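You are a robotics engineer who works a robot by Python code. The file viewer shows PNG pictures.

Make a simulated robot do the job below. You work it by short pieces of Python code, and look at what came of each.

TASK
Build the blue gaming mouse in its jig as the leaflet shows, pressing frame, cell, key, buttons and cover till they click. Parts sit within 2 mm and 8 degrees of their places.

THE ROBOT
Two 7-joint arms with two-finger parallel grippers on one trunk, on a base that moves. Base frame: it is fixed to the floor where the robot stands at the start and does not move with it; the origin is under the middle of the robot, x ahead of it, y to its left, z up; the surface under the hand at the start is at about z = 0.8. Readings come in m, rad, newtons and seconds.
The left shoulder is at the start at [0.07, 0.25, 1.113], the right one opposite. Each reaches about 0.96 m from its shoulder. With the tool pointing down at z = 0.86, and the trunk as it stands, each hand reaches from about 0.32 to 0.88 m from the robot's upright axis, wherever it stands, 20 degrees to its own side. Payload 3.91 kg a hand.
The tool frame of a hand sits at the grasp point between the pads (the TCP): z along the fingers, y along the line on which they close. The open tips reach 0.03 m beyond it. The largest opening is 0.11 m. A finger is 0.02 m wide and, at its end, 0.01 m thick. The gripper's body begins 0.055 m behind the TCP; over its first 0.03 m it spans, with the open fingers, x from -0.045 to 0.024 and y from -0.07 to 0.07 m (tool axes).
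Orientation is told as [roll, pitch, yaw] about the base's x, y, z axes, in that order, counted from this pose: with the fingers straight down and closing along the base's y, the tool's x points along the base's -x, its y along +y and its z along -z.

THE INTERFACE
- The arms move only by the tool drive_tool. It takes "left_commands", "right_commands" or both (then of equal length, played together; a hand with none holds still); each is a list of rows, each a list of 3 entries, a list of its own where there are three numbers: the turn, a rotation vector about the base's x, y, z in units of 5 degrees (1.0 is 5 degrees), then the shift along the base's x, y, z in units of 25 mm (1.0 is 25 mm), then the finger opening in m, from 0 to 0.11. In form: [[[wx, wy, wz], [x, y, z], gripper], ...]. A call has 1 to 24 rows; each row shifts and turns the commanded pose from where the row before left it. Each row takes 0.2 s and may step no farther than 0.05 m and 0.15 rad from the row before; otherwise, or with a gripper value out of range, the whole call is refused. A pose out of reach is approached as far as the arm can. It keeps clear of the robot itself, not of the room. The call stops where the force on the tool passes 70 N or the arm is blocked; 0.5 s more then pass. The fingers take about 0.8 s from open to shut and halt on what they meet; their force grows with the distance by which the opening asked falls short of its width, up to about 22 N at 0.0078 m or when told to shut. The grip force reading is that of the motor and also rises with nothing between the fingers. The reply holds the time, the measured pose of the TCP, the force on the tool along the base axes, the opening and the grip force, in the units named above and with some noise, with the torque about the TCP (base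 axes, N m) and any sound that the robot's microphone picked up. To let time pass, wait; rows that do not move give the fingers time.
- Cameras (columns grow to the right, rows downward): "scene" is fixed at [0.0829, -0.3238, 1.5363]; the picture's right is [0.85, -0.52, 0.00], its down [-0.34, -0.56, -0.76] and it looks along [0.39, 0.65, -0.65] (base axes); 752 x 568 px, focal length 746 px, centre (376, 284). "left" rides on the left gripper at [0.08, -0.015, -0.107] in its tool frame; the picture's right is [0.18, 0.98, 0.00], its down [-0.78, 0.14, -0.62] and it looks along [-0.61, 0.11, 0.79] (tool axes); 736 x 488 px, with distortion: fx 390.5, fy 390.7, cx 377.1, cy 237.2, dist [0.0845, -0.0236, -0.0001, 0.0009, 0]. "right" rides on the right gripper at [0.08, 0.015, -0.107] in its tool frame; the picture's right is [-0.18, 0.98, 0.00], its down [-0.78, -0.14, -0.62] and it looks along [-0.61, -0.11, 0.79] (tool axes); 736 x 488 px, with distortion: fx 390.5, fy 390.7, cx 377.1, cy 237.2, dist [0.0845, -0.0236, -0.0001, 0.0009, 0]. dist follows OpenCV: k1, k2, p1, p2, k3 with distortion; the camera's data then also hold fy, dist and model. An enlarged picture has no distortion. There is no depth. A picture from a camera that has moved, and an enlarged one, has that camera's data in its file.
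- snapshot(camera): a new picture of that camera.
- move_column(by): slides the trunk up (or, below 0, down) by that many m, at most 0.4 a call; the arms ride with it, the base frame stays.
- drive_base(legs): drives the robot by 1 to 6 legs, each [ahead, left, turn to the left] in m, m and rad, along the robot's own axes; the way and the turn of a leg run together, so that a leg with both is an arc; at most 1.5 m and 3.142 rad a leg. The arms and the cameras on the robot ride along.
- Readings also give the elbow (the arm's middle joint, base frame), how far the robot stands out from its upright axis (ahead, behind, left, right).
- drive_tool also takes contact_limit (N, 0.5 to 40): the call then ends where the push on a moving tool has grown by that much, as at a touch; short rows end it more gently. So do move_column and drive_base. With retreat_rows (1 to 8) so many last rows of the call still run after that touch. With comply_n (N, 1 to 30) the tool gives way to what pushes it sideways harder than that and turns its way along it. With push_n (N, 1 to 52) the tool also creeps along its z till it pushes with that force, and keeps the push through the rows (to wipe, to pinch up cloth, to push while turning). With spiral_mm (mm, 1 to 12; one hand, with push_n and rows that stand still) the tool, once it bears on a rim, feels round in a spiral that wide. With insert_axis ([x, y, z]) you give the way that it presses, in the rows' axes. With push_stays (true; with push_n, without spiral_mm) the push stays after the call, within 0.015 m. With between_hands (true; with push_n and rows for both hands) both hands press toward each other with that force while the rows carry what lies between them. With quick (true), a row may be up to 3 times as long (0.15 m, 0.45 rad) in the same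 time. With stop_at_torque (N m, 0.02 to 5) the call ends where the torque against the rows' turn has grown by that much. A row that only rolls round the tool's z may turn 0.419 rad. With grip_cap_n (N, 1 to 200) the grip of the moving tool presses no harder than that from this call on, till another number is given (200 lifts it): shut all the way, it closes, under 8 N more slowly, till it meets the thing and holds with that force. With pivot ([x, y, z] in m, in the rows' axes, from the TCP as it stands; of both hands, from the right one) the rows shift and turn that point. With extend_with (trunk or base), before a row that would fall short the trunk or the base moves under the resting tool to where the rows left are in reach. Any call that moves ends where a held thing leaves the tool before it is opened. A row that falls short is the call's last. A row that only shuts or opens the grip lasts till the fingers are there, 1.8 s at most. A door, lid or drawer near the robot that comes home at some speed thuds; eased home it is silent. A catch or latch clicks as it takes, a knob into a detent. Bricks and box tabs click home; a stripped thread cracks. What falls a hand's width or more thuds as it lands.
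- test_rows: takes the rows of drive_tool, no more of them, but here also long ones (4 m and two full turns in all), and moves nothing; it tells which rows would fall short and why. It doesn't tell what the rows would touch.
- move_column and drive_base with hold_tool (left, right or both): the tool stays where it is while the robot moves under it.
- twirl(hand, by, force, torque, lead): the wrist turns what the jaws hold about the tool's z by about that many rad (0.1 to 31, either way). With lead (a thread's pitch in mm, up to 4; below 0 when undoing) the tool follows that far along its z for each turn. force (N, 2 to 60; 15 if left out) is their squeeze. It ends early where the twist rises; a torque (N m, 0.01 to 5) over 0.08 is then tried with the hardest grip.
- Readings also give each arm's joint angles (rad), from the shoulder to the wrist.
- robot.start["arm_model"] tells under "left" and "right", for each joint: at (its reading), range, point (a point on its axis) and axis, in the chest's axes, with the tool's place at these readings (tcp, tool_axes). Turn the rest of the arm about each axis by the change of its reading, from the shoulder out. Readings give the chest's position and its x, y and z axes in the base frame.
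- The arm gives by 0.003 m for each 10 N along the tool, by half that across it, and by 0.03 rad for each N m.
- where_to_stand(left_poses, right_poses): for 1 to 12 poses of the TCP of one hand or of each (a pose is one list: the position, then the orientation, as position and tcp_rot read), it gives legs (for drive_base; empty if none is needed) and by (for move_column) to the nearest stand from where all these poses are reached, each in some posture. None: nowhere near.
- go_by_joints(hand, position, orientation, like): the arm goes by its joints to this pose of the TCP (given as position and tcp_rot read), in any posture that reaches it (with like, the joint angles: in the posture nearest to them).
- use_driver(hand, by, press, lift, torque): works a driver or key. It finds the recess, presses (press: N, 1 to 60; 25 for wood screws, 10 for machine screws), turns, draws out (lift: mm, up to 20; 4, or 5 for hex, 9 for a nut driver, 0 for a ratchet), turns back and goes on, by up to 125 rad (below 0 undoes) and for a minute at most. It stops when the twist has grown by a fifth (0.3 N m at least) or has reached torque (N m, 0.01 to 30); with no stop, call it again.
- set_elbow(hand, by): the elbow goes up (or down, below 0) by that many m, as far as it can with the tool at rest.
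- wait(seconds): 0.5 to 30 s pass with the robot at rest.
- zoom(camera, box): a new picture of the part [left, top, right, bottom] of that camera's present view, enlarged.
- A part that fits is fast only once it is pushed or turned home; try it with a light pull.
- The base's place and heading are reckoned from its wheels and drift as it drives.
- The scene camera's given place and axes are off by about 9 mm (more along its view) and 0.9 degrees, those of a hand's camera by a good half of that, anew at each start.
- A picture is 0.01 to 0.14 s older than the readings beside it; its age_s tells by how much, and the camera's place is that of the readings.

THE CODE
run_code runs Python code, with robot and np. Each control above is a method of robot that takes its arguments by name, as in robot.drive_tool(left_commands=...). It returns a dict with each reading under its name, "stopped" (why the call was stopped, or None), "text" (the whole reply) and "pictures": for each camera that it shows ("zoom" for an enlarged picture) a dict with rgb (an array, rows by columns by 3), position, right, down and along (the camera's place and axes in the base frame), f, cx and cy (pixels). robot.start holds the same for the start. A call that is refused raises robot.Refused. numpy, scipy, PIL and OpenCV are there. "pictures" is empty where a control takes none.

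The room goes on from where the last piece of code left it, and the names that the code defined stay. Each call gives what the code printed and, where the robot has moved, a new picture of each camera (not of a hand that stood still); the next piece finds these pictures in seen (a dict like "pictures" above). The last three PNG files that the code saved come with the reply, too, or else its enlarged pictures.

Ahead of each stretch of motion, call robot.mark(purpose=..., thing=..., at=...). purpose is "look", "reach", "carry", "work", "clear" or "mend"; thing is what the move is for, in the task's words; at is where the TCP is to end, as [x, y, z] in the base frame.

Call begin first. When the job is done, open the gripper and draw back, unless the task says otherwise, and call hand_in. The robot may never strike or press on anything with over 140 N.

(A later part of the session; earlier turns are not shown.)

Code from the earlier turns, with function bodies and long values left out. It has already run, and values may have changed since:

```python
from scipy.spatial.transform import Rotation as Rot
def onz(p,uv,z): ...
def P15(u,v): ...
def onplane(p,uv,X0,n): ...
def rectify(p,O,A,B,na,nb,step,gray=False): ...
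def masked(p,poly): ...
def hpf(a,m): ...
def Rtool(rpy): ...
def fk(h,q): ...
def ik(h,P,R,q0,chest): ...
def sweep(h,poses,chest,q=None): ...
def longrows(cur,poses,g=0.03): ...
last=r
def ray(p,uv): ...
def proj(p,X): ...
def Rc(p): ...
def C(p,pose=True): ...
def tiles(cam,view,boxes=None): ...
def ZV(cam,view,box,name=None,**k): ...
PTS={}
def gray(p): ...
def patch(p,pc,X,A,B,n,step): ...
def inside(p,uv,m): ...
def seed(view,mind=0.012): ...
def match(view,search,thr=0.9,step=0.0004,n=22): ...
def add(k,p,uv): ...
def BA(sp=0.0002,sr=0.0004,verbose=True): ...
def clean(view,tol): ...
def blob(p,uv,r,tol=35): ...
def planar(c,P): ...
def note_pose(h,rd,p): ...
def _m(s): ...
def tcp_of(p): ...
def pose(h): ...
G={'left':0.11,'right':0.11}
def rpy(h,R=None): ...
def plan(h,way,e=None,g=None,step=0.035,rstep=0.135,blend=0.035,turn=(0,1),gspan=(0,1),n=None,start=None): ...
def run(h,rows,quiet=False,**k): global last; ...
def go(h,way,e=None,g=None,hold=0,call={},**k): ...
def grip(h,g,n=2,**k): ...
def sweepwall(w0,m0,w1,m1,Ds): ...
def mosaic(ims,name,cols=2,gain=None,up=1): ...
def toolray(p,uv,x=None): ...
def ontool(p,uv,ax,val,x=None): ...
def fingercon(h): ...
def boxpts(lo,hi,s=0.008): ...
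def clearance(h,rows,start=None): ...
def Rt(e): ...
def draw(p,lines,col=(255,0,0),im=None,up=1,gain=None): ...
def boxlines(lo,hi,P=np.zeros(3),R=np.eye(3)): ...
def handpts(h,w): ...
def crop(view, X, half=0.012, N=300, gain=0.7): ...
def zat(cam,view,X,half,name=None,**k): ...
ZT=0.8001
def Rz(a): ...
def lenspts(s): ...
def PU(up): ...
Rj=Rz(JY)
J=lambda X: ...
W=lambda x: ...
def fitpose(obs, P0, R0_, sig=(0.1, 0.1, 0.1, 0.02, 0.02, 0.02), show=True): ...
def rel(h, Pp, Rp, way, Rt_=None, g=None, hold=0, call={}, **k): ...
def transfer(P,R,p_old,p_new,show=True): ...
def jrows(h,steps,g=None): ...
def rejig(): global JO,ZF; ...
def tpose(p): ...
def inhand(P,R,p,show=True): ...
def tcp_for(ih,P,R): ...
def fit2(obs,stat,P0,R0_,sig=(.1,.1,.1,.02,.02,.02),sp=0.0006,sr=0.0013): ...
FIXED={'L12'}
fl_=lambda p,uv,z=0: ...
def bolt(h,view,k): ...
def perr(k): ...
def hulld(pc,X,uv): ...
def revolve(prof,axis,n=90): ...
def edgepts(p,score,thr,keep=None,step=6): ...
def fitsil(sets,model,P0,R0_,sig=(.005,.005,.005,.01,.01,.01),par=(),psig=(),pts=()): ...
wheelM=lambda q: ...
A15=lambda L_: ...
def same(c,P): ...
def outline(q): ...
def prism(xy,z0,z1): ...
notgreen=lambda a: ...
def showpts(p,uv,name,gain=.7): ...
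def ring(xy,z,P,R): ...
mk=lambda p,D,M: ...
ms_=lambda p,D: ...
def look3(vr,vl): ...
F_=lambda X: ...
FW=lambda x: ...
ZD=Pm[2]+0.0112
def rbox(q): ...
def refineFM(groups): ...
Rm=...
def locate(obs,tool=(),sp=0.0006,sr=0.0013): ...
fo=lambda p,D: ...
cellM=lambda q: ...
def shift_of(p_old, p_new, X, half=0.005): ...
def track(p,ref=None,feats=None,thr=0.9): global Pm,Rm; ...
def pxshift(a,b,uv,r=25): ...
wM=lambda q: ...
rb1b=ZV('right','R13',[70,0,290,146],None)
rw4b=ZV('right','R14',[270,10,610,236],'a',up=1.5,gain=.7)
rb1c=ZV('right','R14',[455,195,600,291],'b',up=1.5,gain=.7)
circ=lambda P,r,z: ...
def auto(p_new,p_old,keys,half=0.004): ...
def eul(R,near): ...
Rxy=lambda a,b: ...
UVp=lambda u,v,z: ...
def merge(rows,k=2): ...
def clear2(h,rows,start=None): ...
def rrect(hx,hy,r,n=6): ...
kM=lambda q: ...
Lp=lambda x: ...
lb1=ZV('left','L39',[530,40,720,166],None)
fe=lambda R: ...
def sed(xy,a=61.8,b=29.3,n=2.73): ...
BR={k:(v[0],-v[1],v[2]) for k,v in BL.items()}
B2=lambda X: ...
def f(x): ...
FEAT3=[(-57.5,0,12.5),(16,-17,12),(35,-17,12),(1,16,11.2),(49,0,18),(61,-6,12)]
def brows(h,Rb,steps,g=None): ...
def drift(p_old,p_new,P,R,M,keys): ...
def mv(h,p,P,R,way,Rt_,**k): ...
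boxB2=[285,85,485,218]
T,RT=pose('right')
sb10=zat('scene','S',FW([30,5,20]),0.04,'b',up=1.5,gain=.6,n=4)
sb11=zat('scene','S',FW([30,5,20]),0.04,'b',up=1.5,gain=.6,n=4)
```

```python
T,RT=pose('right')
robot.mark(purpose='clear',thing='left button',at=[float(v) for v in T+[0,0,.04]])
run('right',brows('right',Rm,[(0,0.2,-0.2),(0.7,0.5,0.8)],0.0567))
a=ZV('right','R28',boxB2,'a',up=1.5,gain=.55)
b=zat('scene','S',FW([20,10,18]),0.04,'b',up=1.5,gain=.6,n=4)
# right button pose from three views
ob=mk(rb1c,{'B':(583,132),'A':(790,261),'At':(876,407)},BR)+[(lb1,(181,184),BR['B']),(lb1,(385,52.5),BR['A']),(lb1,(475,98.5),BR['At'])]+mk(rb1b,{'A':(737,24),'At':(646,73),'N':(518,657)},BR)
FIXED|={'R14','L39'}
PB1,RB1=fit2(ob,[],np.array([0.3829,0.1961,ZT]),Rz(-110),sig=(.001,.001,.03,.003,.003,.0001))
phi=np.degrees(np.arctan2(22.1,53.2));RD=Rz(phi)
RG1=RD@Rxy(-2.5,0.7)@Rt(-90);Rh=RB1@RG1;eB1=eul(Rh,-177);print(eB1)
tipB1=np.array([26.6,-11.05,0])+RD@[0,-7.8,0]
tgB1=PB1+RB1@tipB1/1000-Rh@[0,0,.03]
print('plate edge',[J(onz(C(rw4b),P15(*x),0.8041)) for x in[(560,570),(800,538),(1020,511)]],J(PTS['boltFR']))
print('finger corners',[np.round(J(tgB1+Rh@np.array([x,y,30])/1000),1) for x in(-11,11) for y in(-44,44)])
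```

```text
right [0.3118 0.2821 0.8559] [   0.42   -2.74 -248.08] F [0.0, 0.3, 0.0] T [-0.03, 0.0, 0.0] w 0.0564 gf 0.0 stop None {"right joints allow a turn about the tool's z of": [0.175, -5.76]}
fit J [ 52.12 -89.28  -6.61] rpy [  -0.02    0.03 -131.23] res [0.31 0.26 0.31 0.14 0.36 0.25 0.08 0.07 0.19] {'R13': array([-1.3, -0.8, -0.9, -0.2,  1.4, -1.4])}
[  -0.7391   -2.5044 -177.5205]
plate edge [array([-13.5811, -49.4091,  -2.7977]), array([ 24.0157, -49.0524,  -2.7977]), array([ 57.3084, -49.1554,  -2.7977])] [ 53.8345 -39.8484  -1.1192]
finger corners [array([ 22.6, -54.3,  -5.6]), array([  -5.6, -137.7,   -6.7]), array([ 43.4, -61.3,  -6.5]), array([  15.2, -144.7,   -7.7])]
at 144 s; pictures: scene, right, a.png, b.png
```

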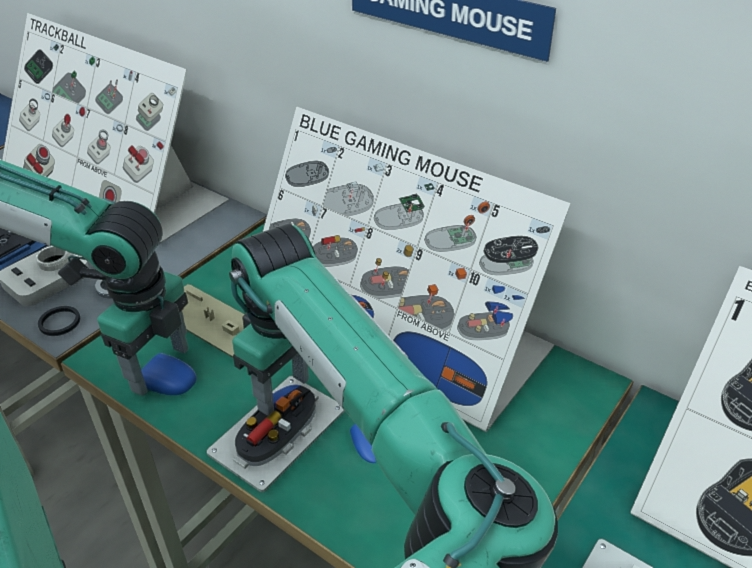

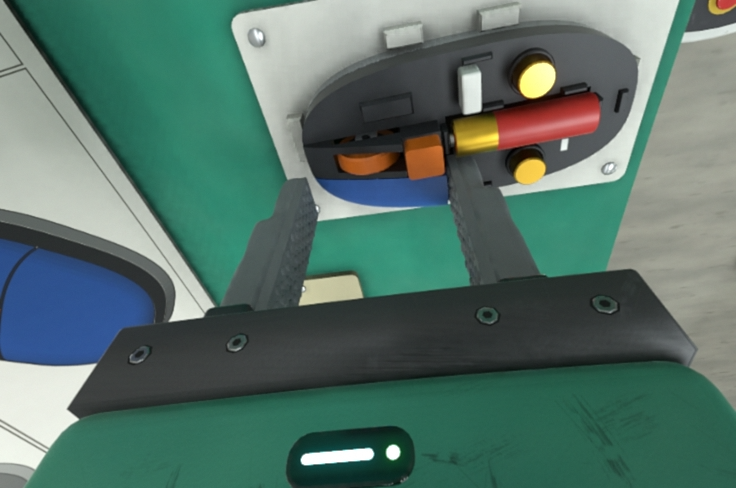

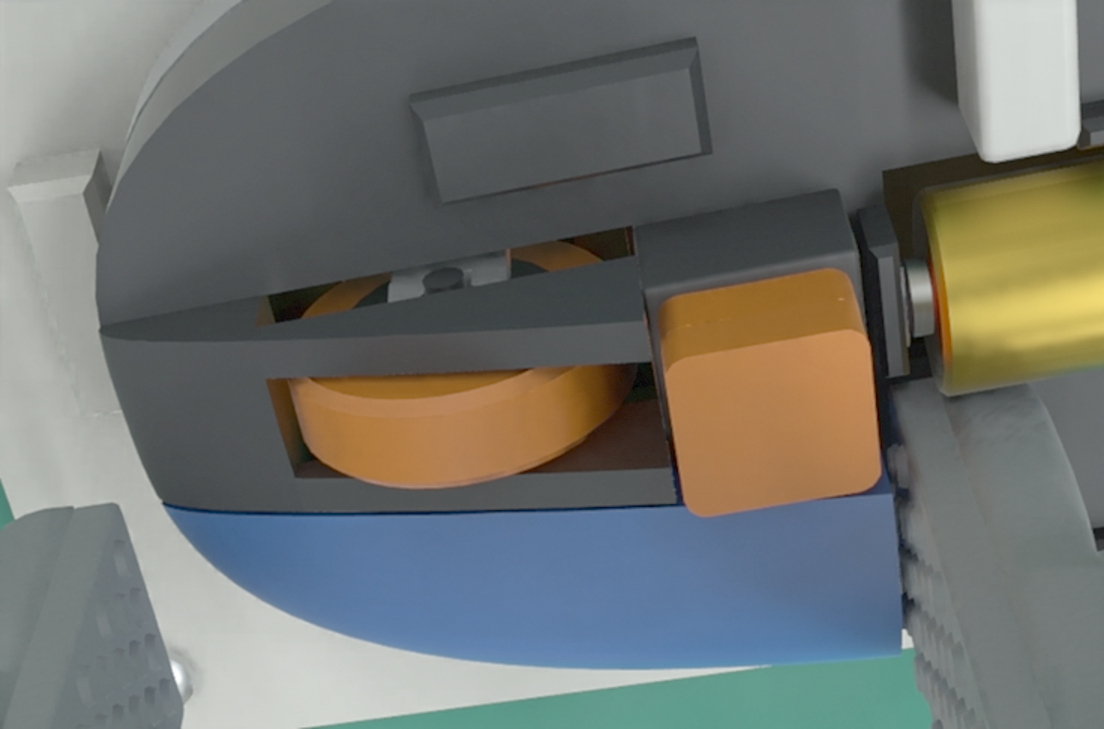

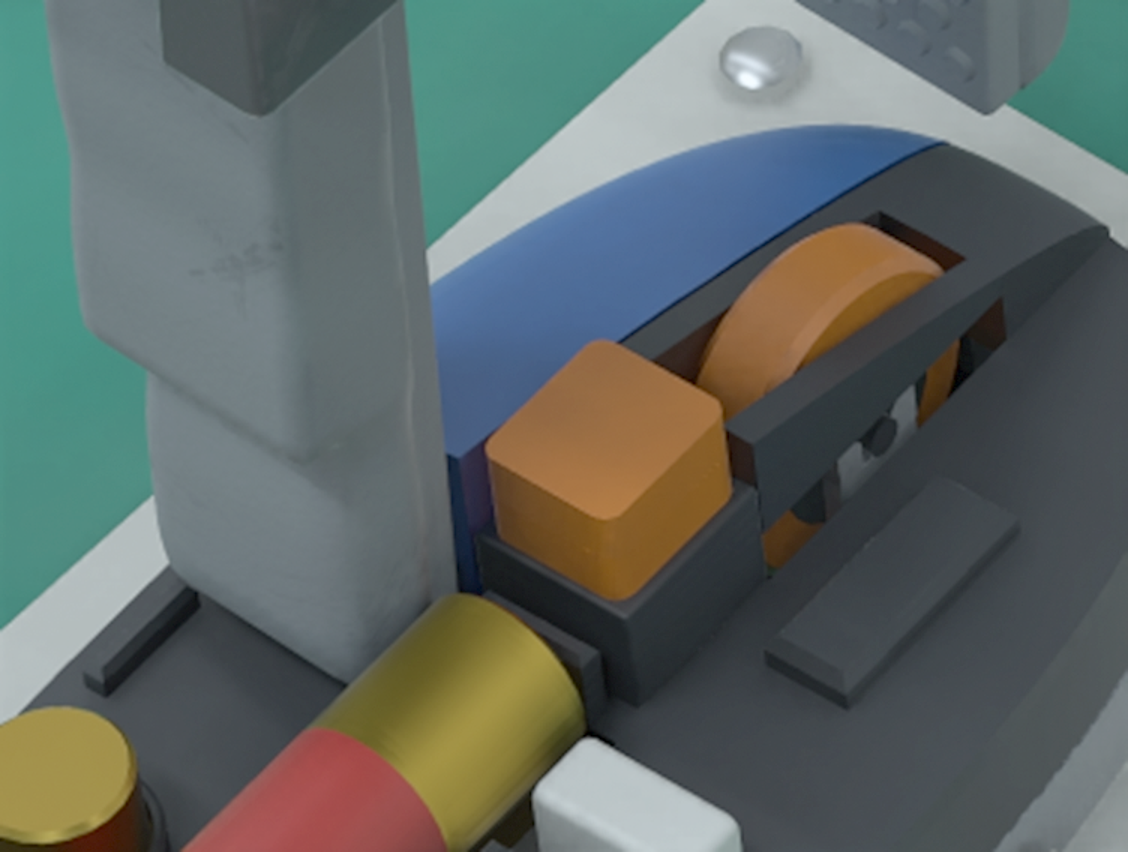

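```python
T,RT=pose('right')
robot.mark(purpose='reach',thing='right button',at=[float(v) for v in tgB1])
r0=brows('right',Rm,[(-0.3,1.0,4)])+brows('right',Rm,[(-0.7,1.2,9)],0.061)
T1=T+Rm@[-.001,.0022,.013];g_=G['right'];G['right']=0.061
rows=r0+plan('right',[T1+Rm@[0,.002,.03],tgB1+[0,0,0.068],tgB1+[0,0,0.007]],eB1,0.066,start=(T1,RT),turn=(0.1,0.78),gspan=(0.1,0.3),blend=0.02);G['right']=g_
t=robot.test_rows(right_commands=rows)['text'];print(len(rows),clearance('right',rows),t);assert 'every row' in t
run('right',rows)
rc1=ZV('right','R29',[285,105,485,238],'a',up=1.5,gain=.6)
sc1=zat('scene','S',tgB1-[0,0,.022],0.05,'b',up=1.5,gain=.6,n=4)
sm=ZV('scene','S',[222,385,327,464],'c',up=1.5,gain=.7)
```

```text
14 [ 59.8 202.7   8.3] every row is in reach
right [0.3575 0.1759 0.8368] [  -0.75   -2.25 -177.48] F [-0.5, -0.6, 0.5] T [0.01, 0.04, 0.0] w 0.0647 gf 0.0 stop None {"right joints allow a turn about the tool's z of": [1.571, -4.363]}
at 147 s; pictures: scene, right, a.png, b.png, c.png
```

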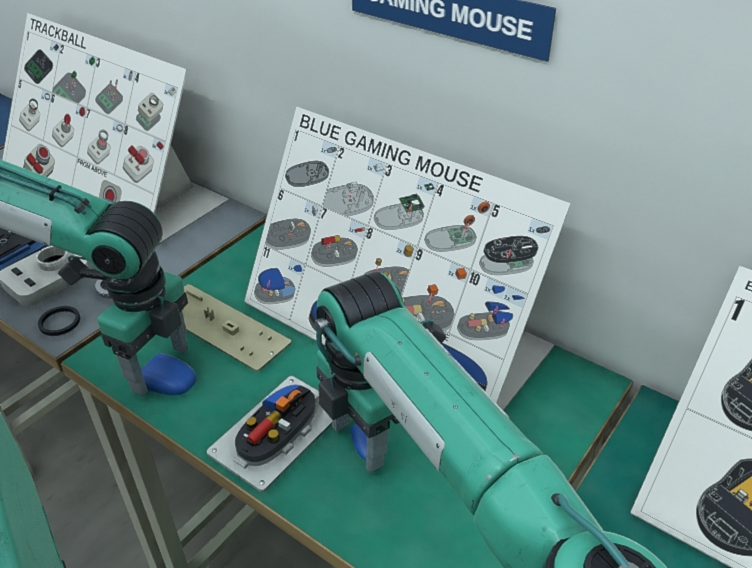

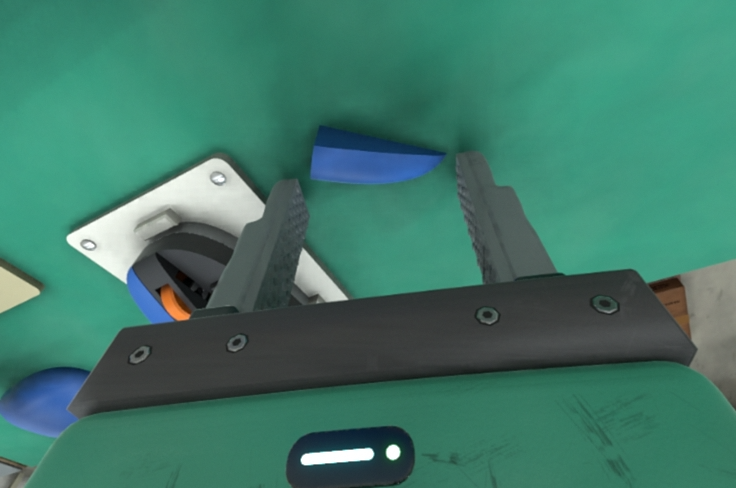

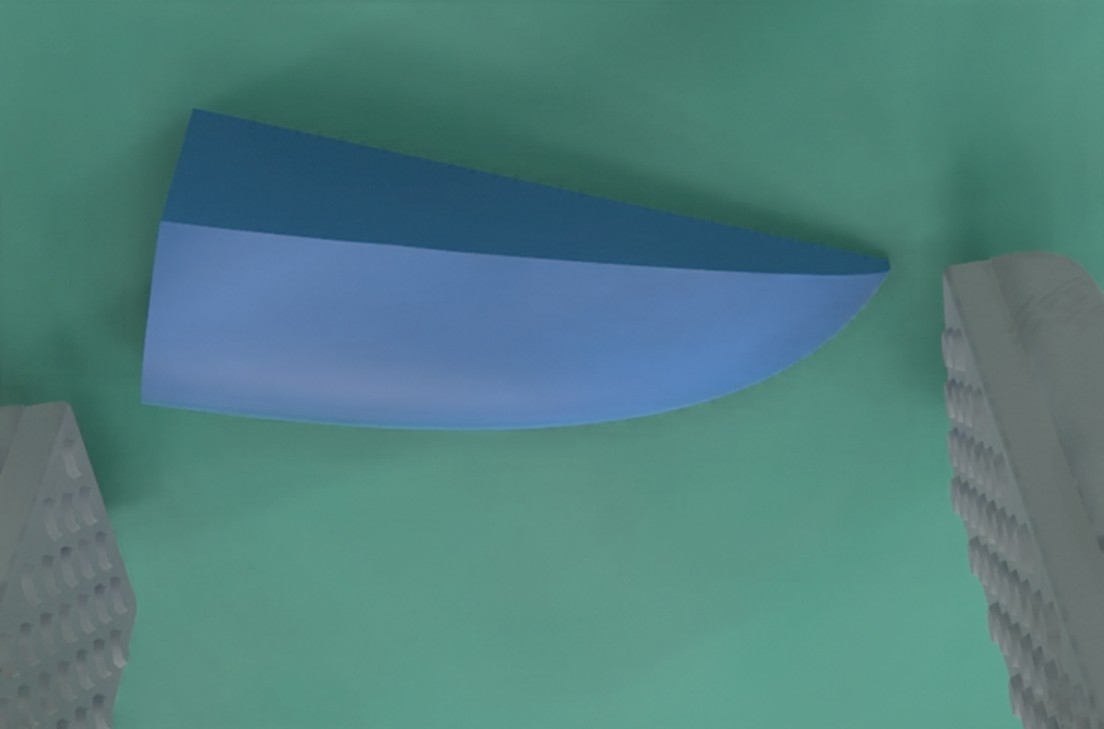

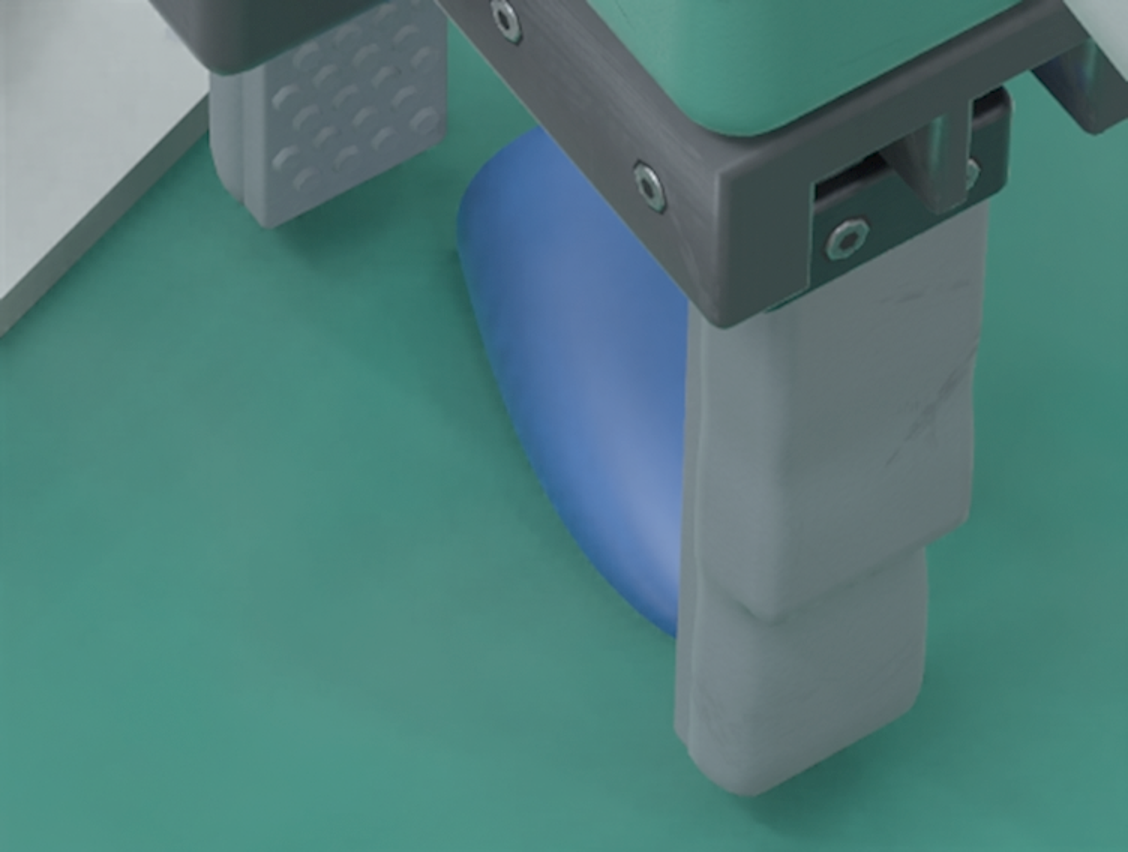

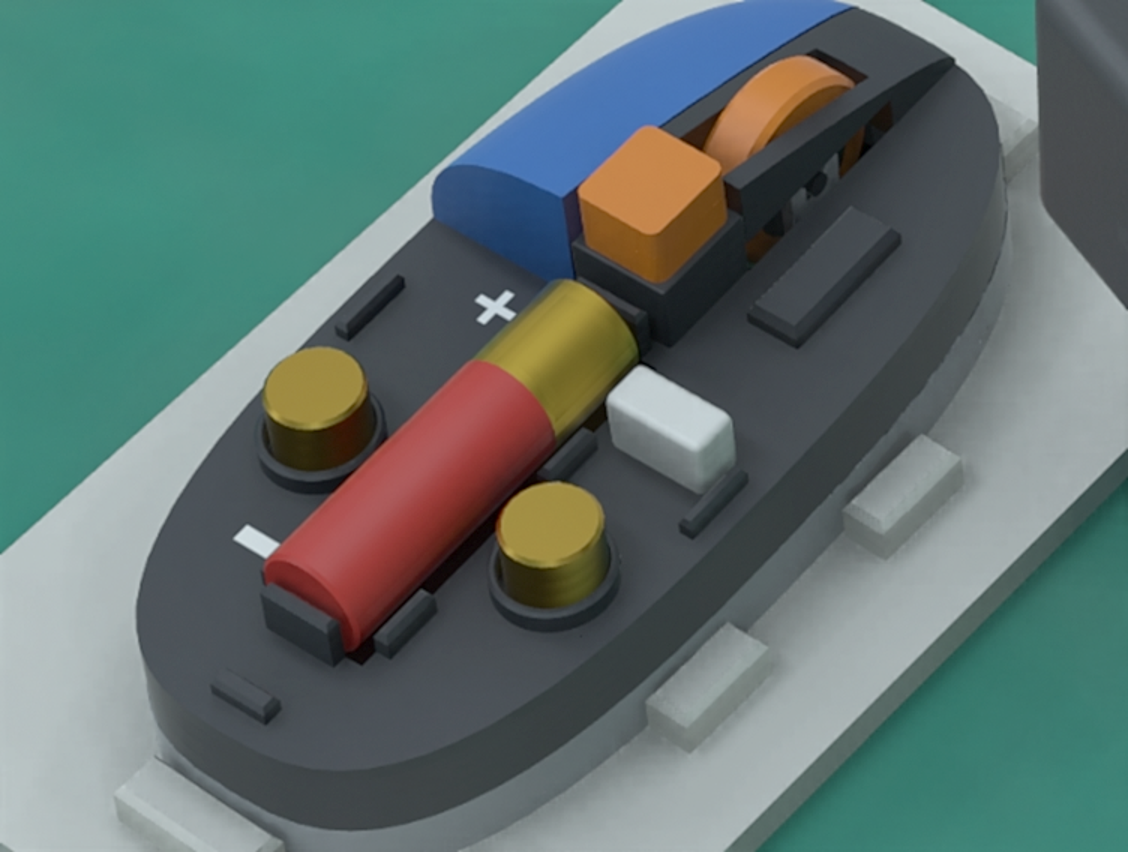

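```python
track(sm,feats=FEAT3)
print('left button',F_(onz(C(sm),P15(437,219),ZD)),F_(onz(C(sm),P15(562,198),ZD+.0174)))
BW=lambda P,R,m:P+R@np.array(m,float)/1000
locate([(rc1,P15(*uv),BW(PB1,RB1,BR[k])) for k,uv in {'A':(193,108),'At':(160,221),'N':(888,259),'Nt':(891,270)}.items()],tool=[(sc1,P15(270,229),(-9.7,-33.3,30)),(sc1,P15(448,140),(9.7,-33.3,30))])
T,RT=tpose(rc1);RDw=RB1@RD;PD=BW(PB1,RB1,(26.6,-11.05,0));D_=lambda X:np.round((X-PD)@RDw*1000,2)
print('tool rot',Rot.from_matrix(RDw.T@RT@Rt(-90).T).as_euler('xyz',degrees=True))
for m in[(10,32.35,30),(10,-32.35,30)]: print(D_(BW(T,RT,m)))
```

```text
mouse [-17.42  -0.28   6.4 ] 2.25 n 6 res 0.13
left button [ 7.52 28.69 11.18] [ 7.65  7.25 28.57]
R29 [-0.73 -0.02  0.08  0.44  1.12 -0.55] res [0.08 0.07 0.04 0.1  0.73 0.62]
tool rot [-2.2848  0.7171  0.0347]
[31.42  2.71  6.98]
[-33.27   2.67   7.79]
at 147 s; pictures: none, as the robot has not moved
```

```python
run('right',brows('right',RDw,[(0.75,-0.5,-3),(0.15,-0.15,-2.2),(0,0,-1),(0,0,-0.7),(0,0,-0.7),(0,0,-0.5)],0.0625),contact_limit=2)
rc2=ZV('right','R30',[285,105,485,238],'a',up=1.5,gain=.6)
sc2=zat('scene','S',tgB1-[0,0,.022],0.05,'b',up=1.5,gain=.6,n=4)
rc2n=zat('right','R30',BW(PB1,RB1,(54,-2,1)),0.012,'c',up=1.5,gain=.6)
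```

```text
right [0.3583 0.1744 0.8318] [  -0.57   -2.22 -177.37] F [0.4, -0.3, -0.4] T [-0.01, 0.03, 0.05] w 0.0615 gf 0.2 stop stopped in row 6 (right hand): the force on the tool changed by as much as was asked; the commanded pose now lies on the row's line, as far along as the tool got {"right joints allow a turn about the tool's z of": [1.745, -4.363], 'stopped in row 6 (right hand)': "the force on the tool changed by as much as was asked; the commanded pose now lies on the row's line, as far along as the tool got"}
at 149 s; pictures: scene, right, a.png, b.png, c.png
```

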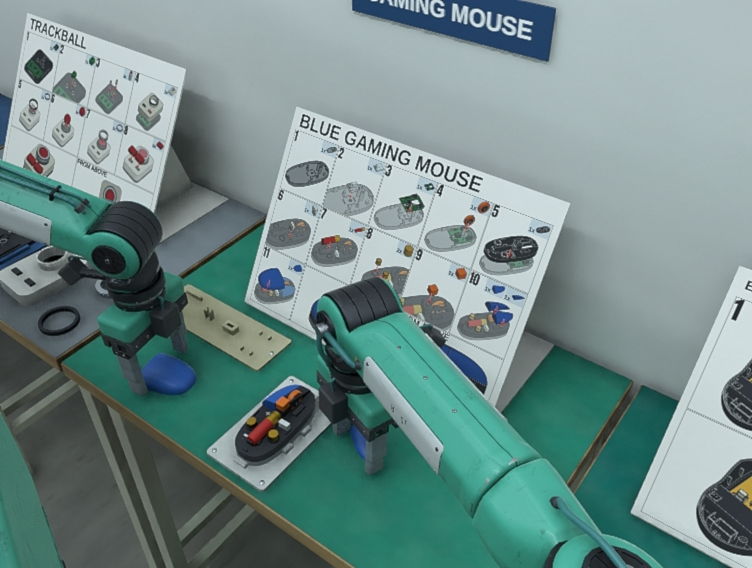

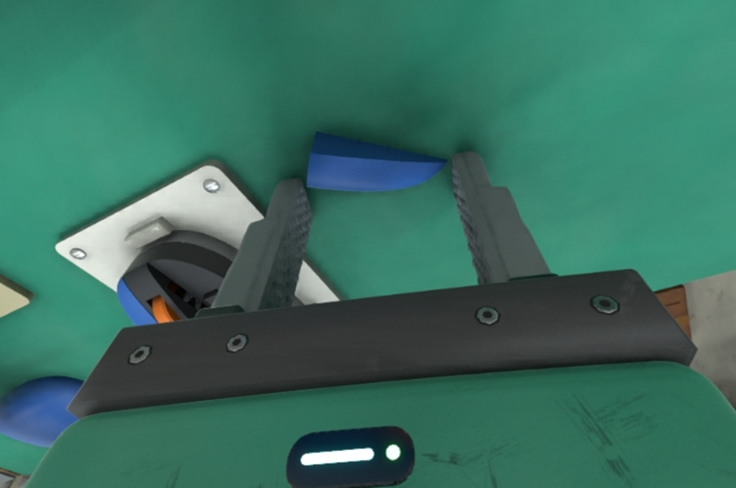

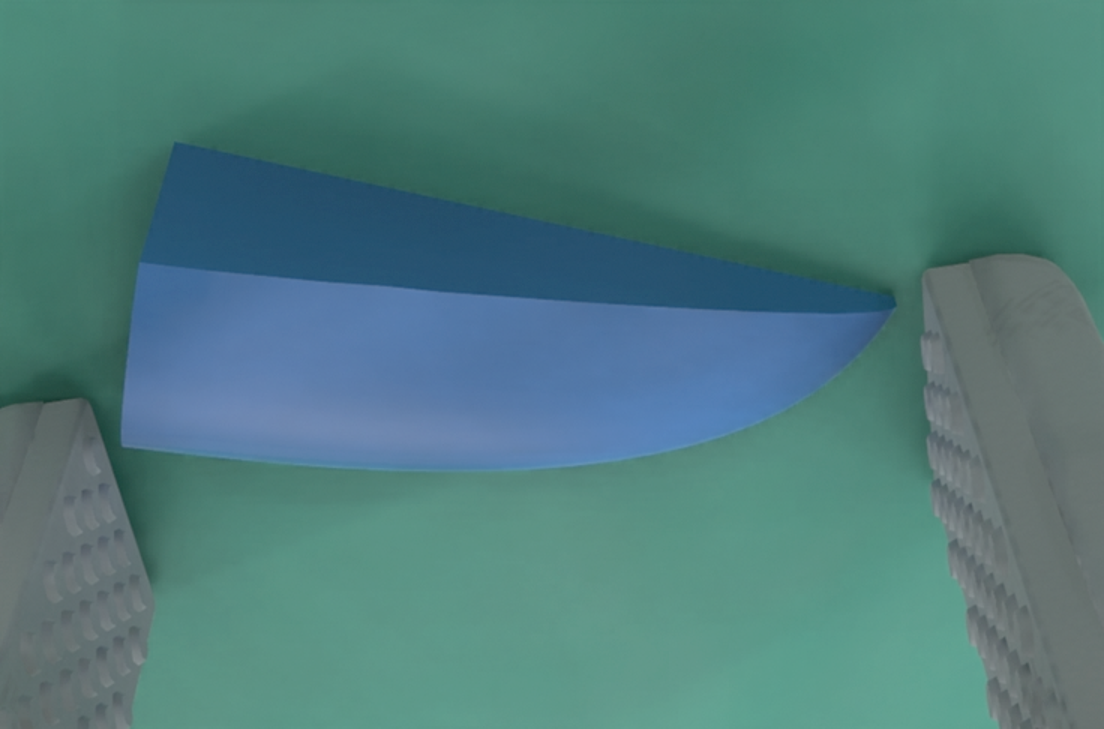

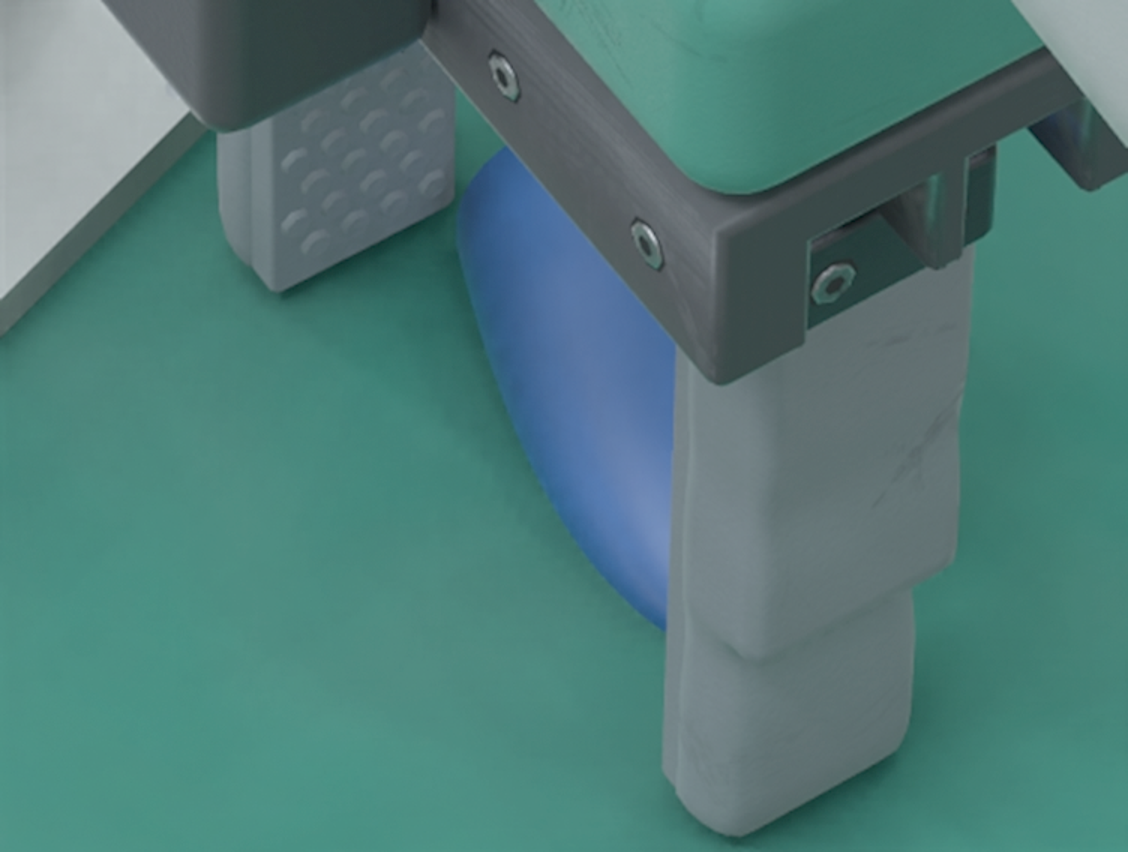

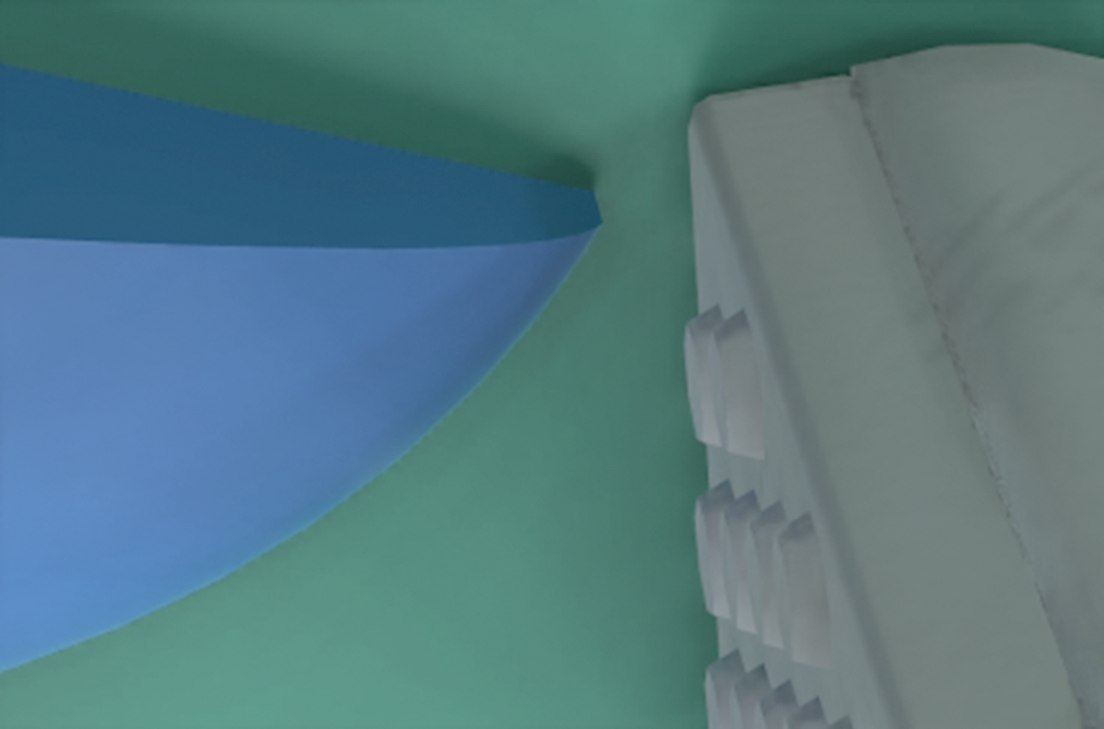

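```python
locate([(rc2,P15(*uv),BW(PB1,RB1,BR[k])) for k,uv in {'A':(175,142),'At':(139,262)}.items()]+[(rc2n,P15(594,190),BW(PB1,RB1,BR['N']))],tool=[(sc2,P15(277,293),(-9.7,-31.7,30)),(sc2,P15(455,204),(9.7,-31.7,30))])
T,RT=tpose(rc2)
for m in[(10,30.75,30),(10,-30.75,30)]: print(D_(BW(T,RT,m)))
run('right',brows('right',RDw,[(0,-0.2,-0.15)],0.0),grip_cap_n=8)
if last['right_grasp_force']<5: grip('right',0.0,1)
boxC=[285,105,485,238]
rc3=ZV('right','R31',boxC,'a',up=1.5,gain=.6)
rc3n=zat('right','R31',BW(PB1,RB1,(54,-2,1)),0.012,'b',up=1.5,gain=.6)
if abs(last['right_gripper_width']-0.0572)<0.001:
    ih0=inhand(PB1,RB1,rc3)
    robot.mark(purpose='carry',thing='right button',at=[float(v) for v in tcp_for(ih0,FW([7.8,-7.3,11.2]),Rm)[0]])
    run('right',brows('right',RDw,[(0,0,2.5),(0,0,3.5)]))
    rc4=ZV('right','R32',boxC,'c',up=1.5,gain=.6);drift(rc3,rc4,PB1,RB1,BR,['A','At','N'])
```

```text
R30 [-0.82 -0.5  -0.48 -0.45  1.19  1.39] res [0.08 0.1  0.1  0.45 0.52]
[30.24  2.32  0.67]
[-31.26   2.15   1.29]
right [0.3579 0.1744 0.8319] [  -0.66   -2.24 -177.4 ] F [0.0, 0.4, 0.6] T [-0.02, -0.03, 0.02] w 0.0564 gf 6.6 stop None {"right joints allow a turn about the tool's z of": [1.745, -4.363]}
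in hand [ 26.82 -20.56  30.82] [ 2.31  0.29 67.31]
right [0.3585 0.1751 0.836 ] [  -0.83   -2.3  -177.52] F [-0.3, -0.9, 0.9] T [0.0, 0.02, 0.02] w 0.0564 gf 6.5 stop None {"right joints allow a turn about the tool's z of": [1.571, -4.538]}
A [-0.2  0.2] At [ 0.2 -0.4] N [-0.4  0.4]
at 151 s; pictures: scene, right, a.png, b.png, c.png
```

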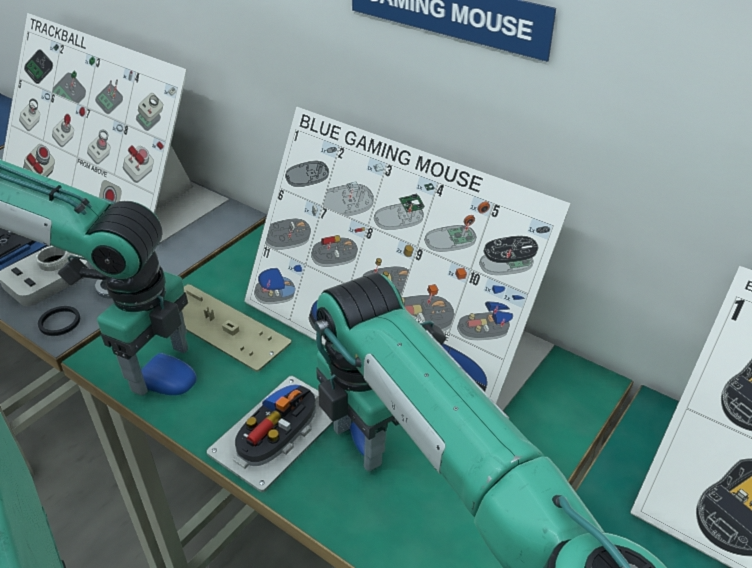

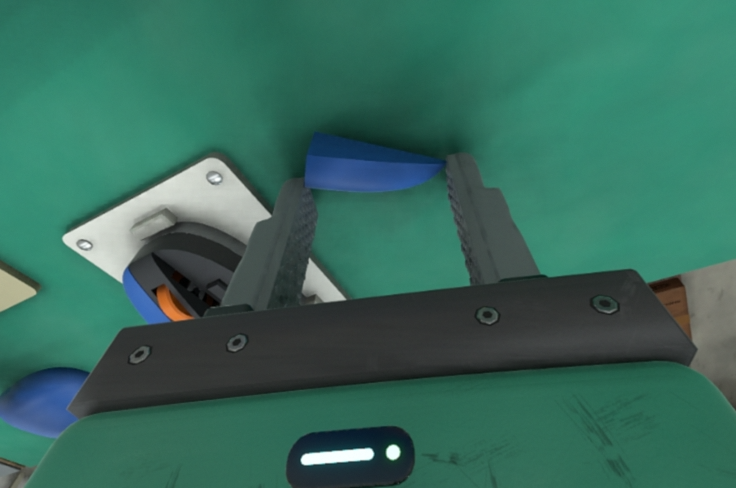

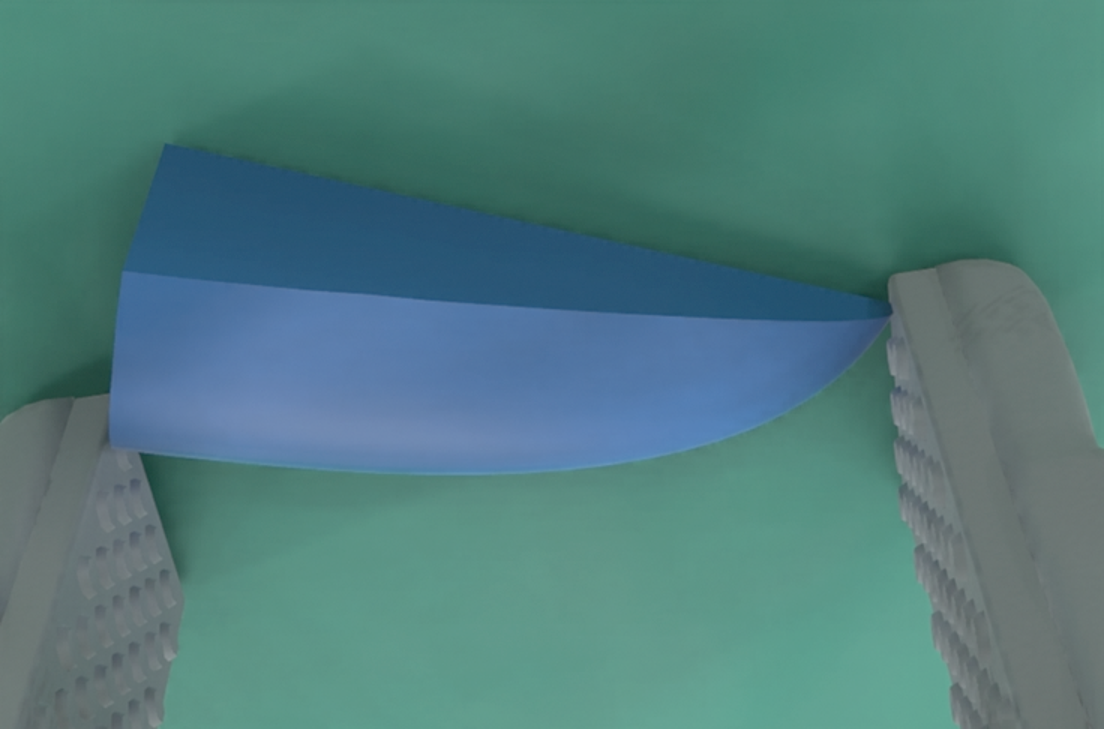

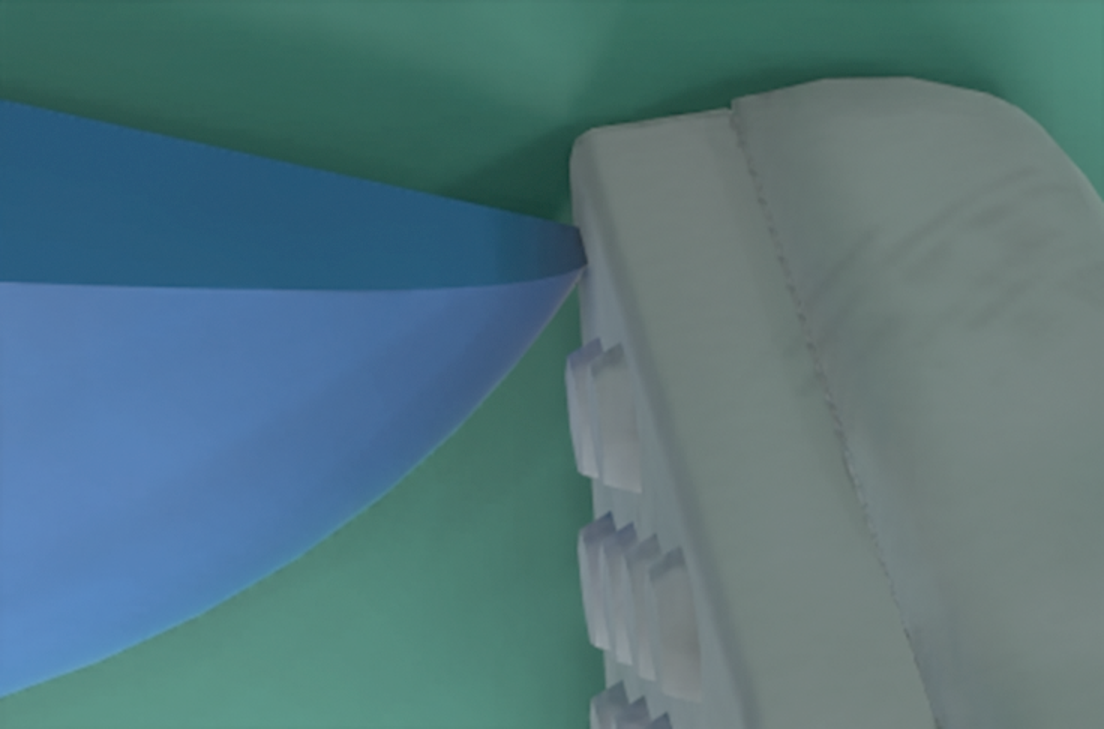

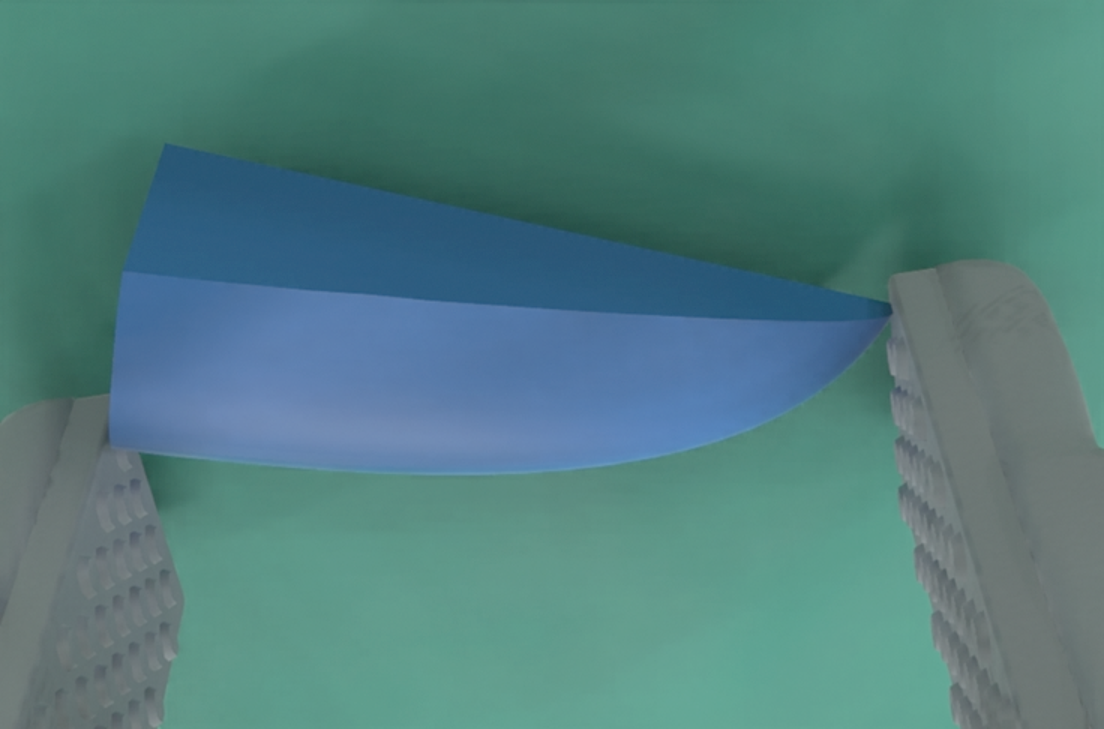

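```python
HC={'A':(166,143),'At':(122,270),'N':(889,303),'Nt':(892,315)}
FIXED|={'R31'}
Pc,Rc_=fit2(mk(rc3,HC,BR),[],PB1,RB1,sig=(.03,.03,.02,.002,.002,.0005))
ihc=inhand(Pc,Rc_,rc3)
tg,Rh=tcp_for(ihc,FW([7.7,-7.25-3.5,11.2+13]),Rm);eP1=eul(Rh,-45);T,RT=pose('right')
way=[T+[0,0,0.052],tg+Rj@[0,-0.004,0.021],tg];kw=dict(turn=(0.2,0.85),blend=0.02)
rows=plan('right',way,eP1,**kw);c1=clearance('right',rows);print(len(rows),eP1,c1)
def sweep(h,rows,pts):
    P,R=pose(h);out=[]
    for w,t,g in rows:
        P=P+np.array(t)*.025;R=Rot.from_rotvec(np.array(w)*5,degrees=True).as_matrix()@R;out.append(P+pts@R.T)
    return np.vstack(out)
from scipy.spatial import cKDTree
TL,RL=pose('left');dl=cKDTree(TL+handpts('left',.077)@RL.T).query(sweep('right',rows,handpts('right',.057)))[0].min();print('to left hand',dl)
assert c1[0]>20 and dl>0.03
go('right',way,eP1,**kw)
rc5=ZV('right','R33',boxC,'a',up=1.5,gain=.55);drift(rc3,rc5,Pc,Rc_,BR,['A','At','N'])
sc5=zat('scene','S',FW([30,-15,20]),0.042,'b',up=1.5,gain=.6,n=4)
rc5b=zat('right','R33',FW([10,0,11]),0.075,'c',up=1.5,gain=.55)
```

```text
fit J [ 53.44 -89.97  -6.36] rpy [   1.76   -1.7  -130.69] res [0.03 0.04 0.09 0.11] {}
in hand [ 28.28 -20.33  30.51] [ 4.09 -1.46 67.78]
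20 [ -2.8667  -3.2715 -44.3778] [ 61.  189.4  13.7]
to left hand 0.057922969487779086
right [0.3298 0.2445 0.8681] [ -3.1   -3.27 -44.42] F [-0.1, -0.2, -0.4] T [0.0, 0.0, 0.04] w 0.0564 gf 6.7 stop None {"right joints allow a turn about the tool's z of": [3.84, -2.094]}
A [-0.4 -0.2] At [ 0.4 -0.4] N [-1.6 -0.4]
at 155 s; pictures: scene, right, a.png, b.png, c.png
```

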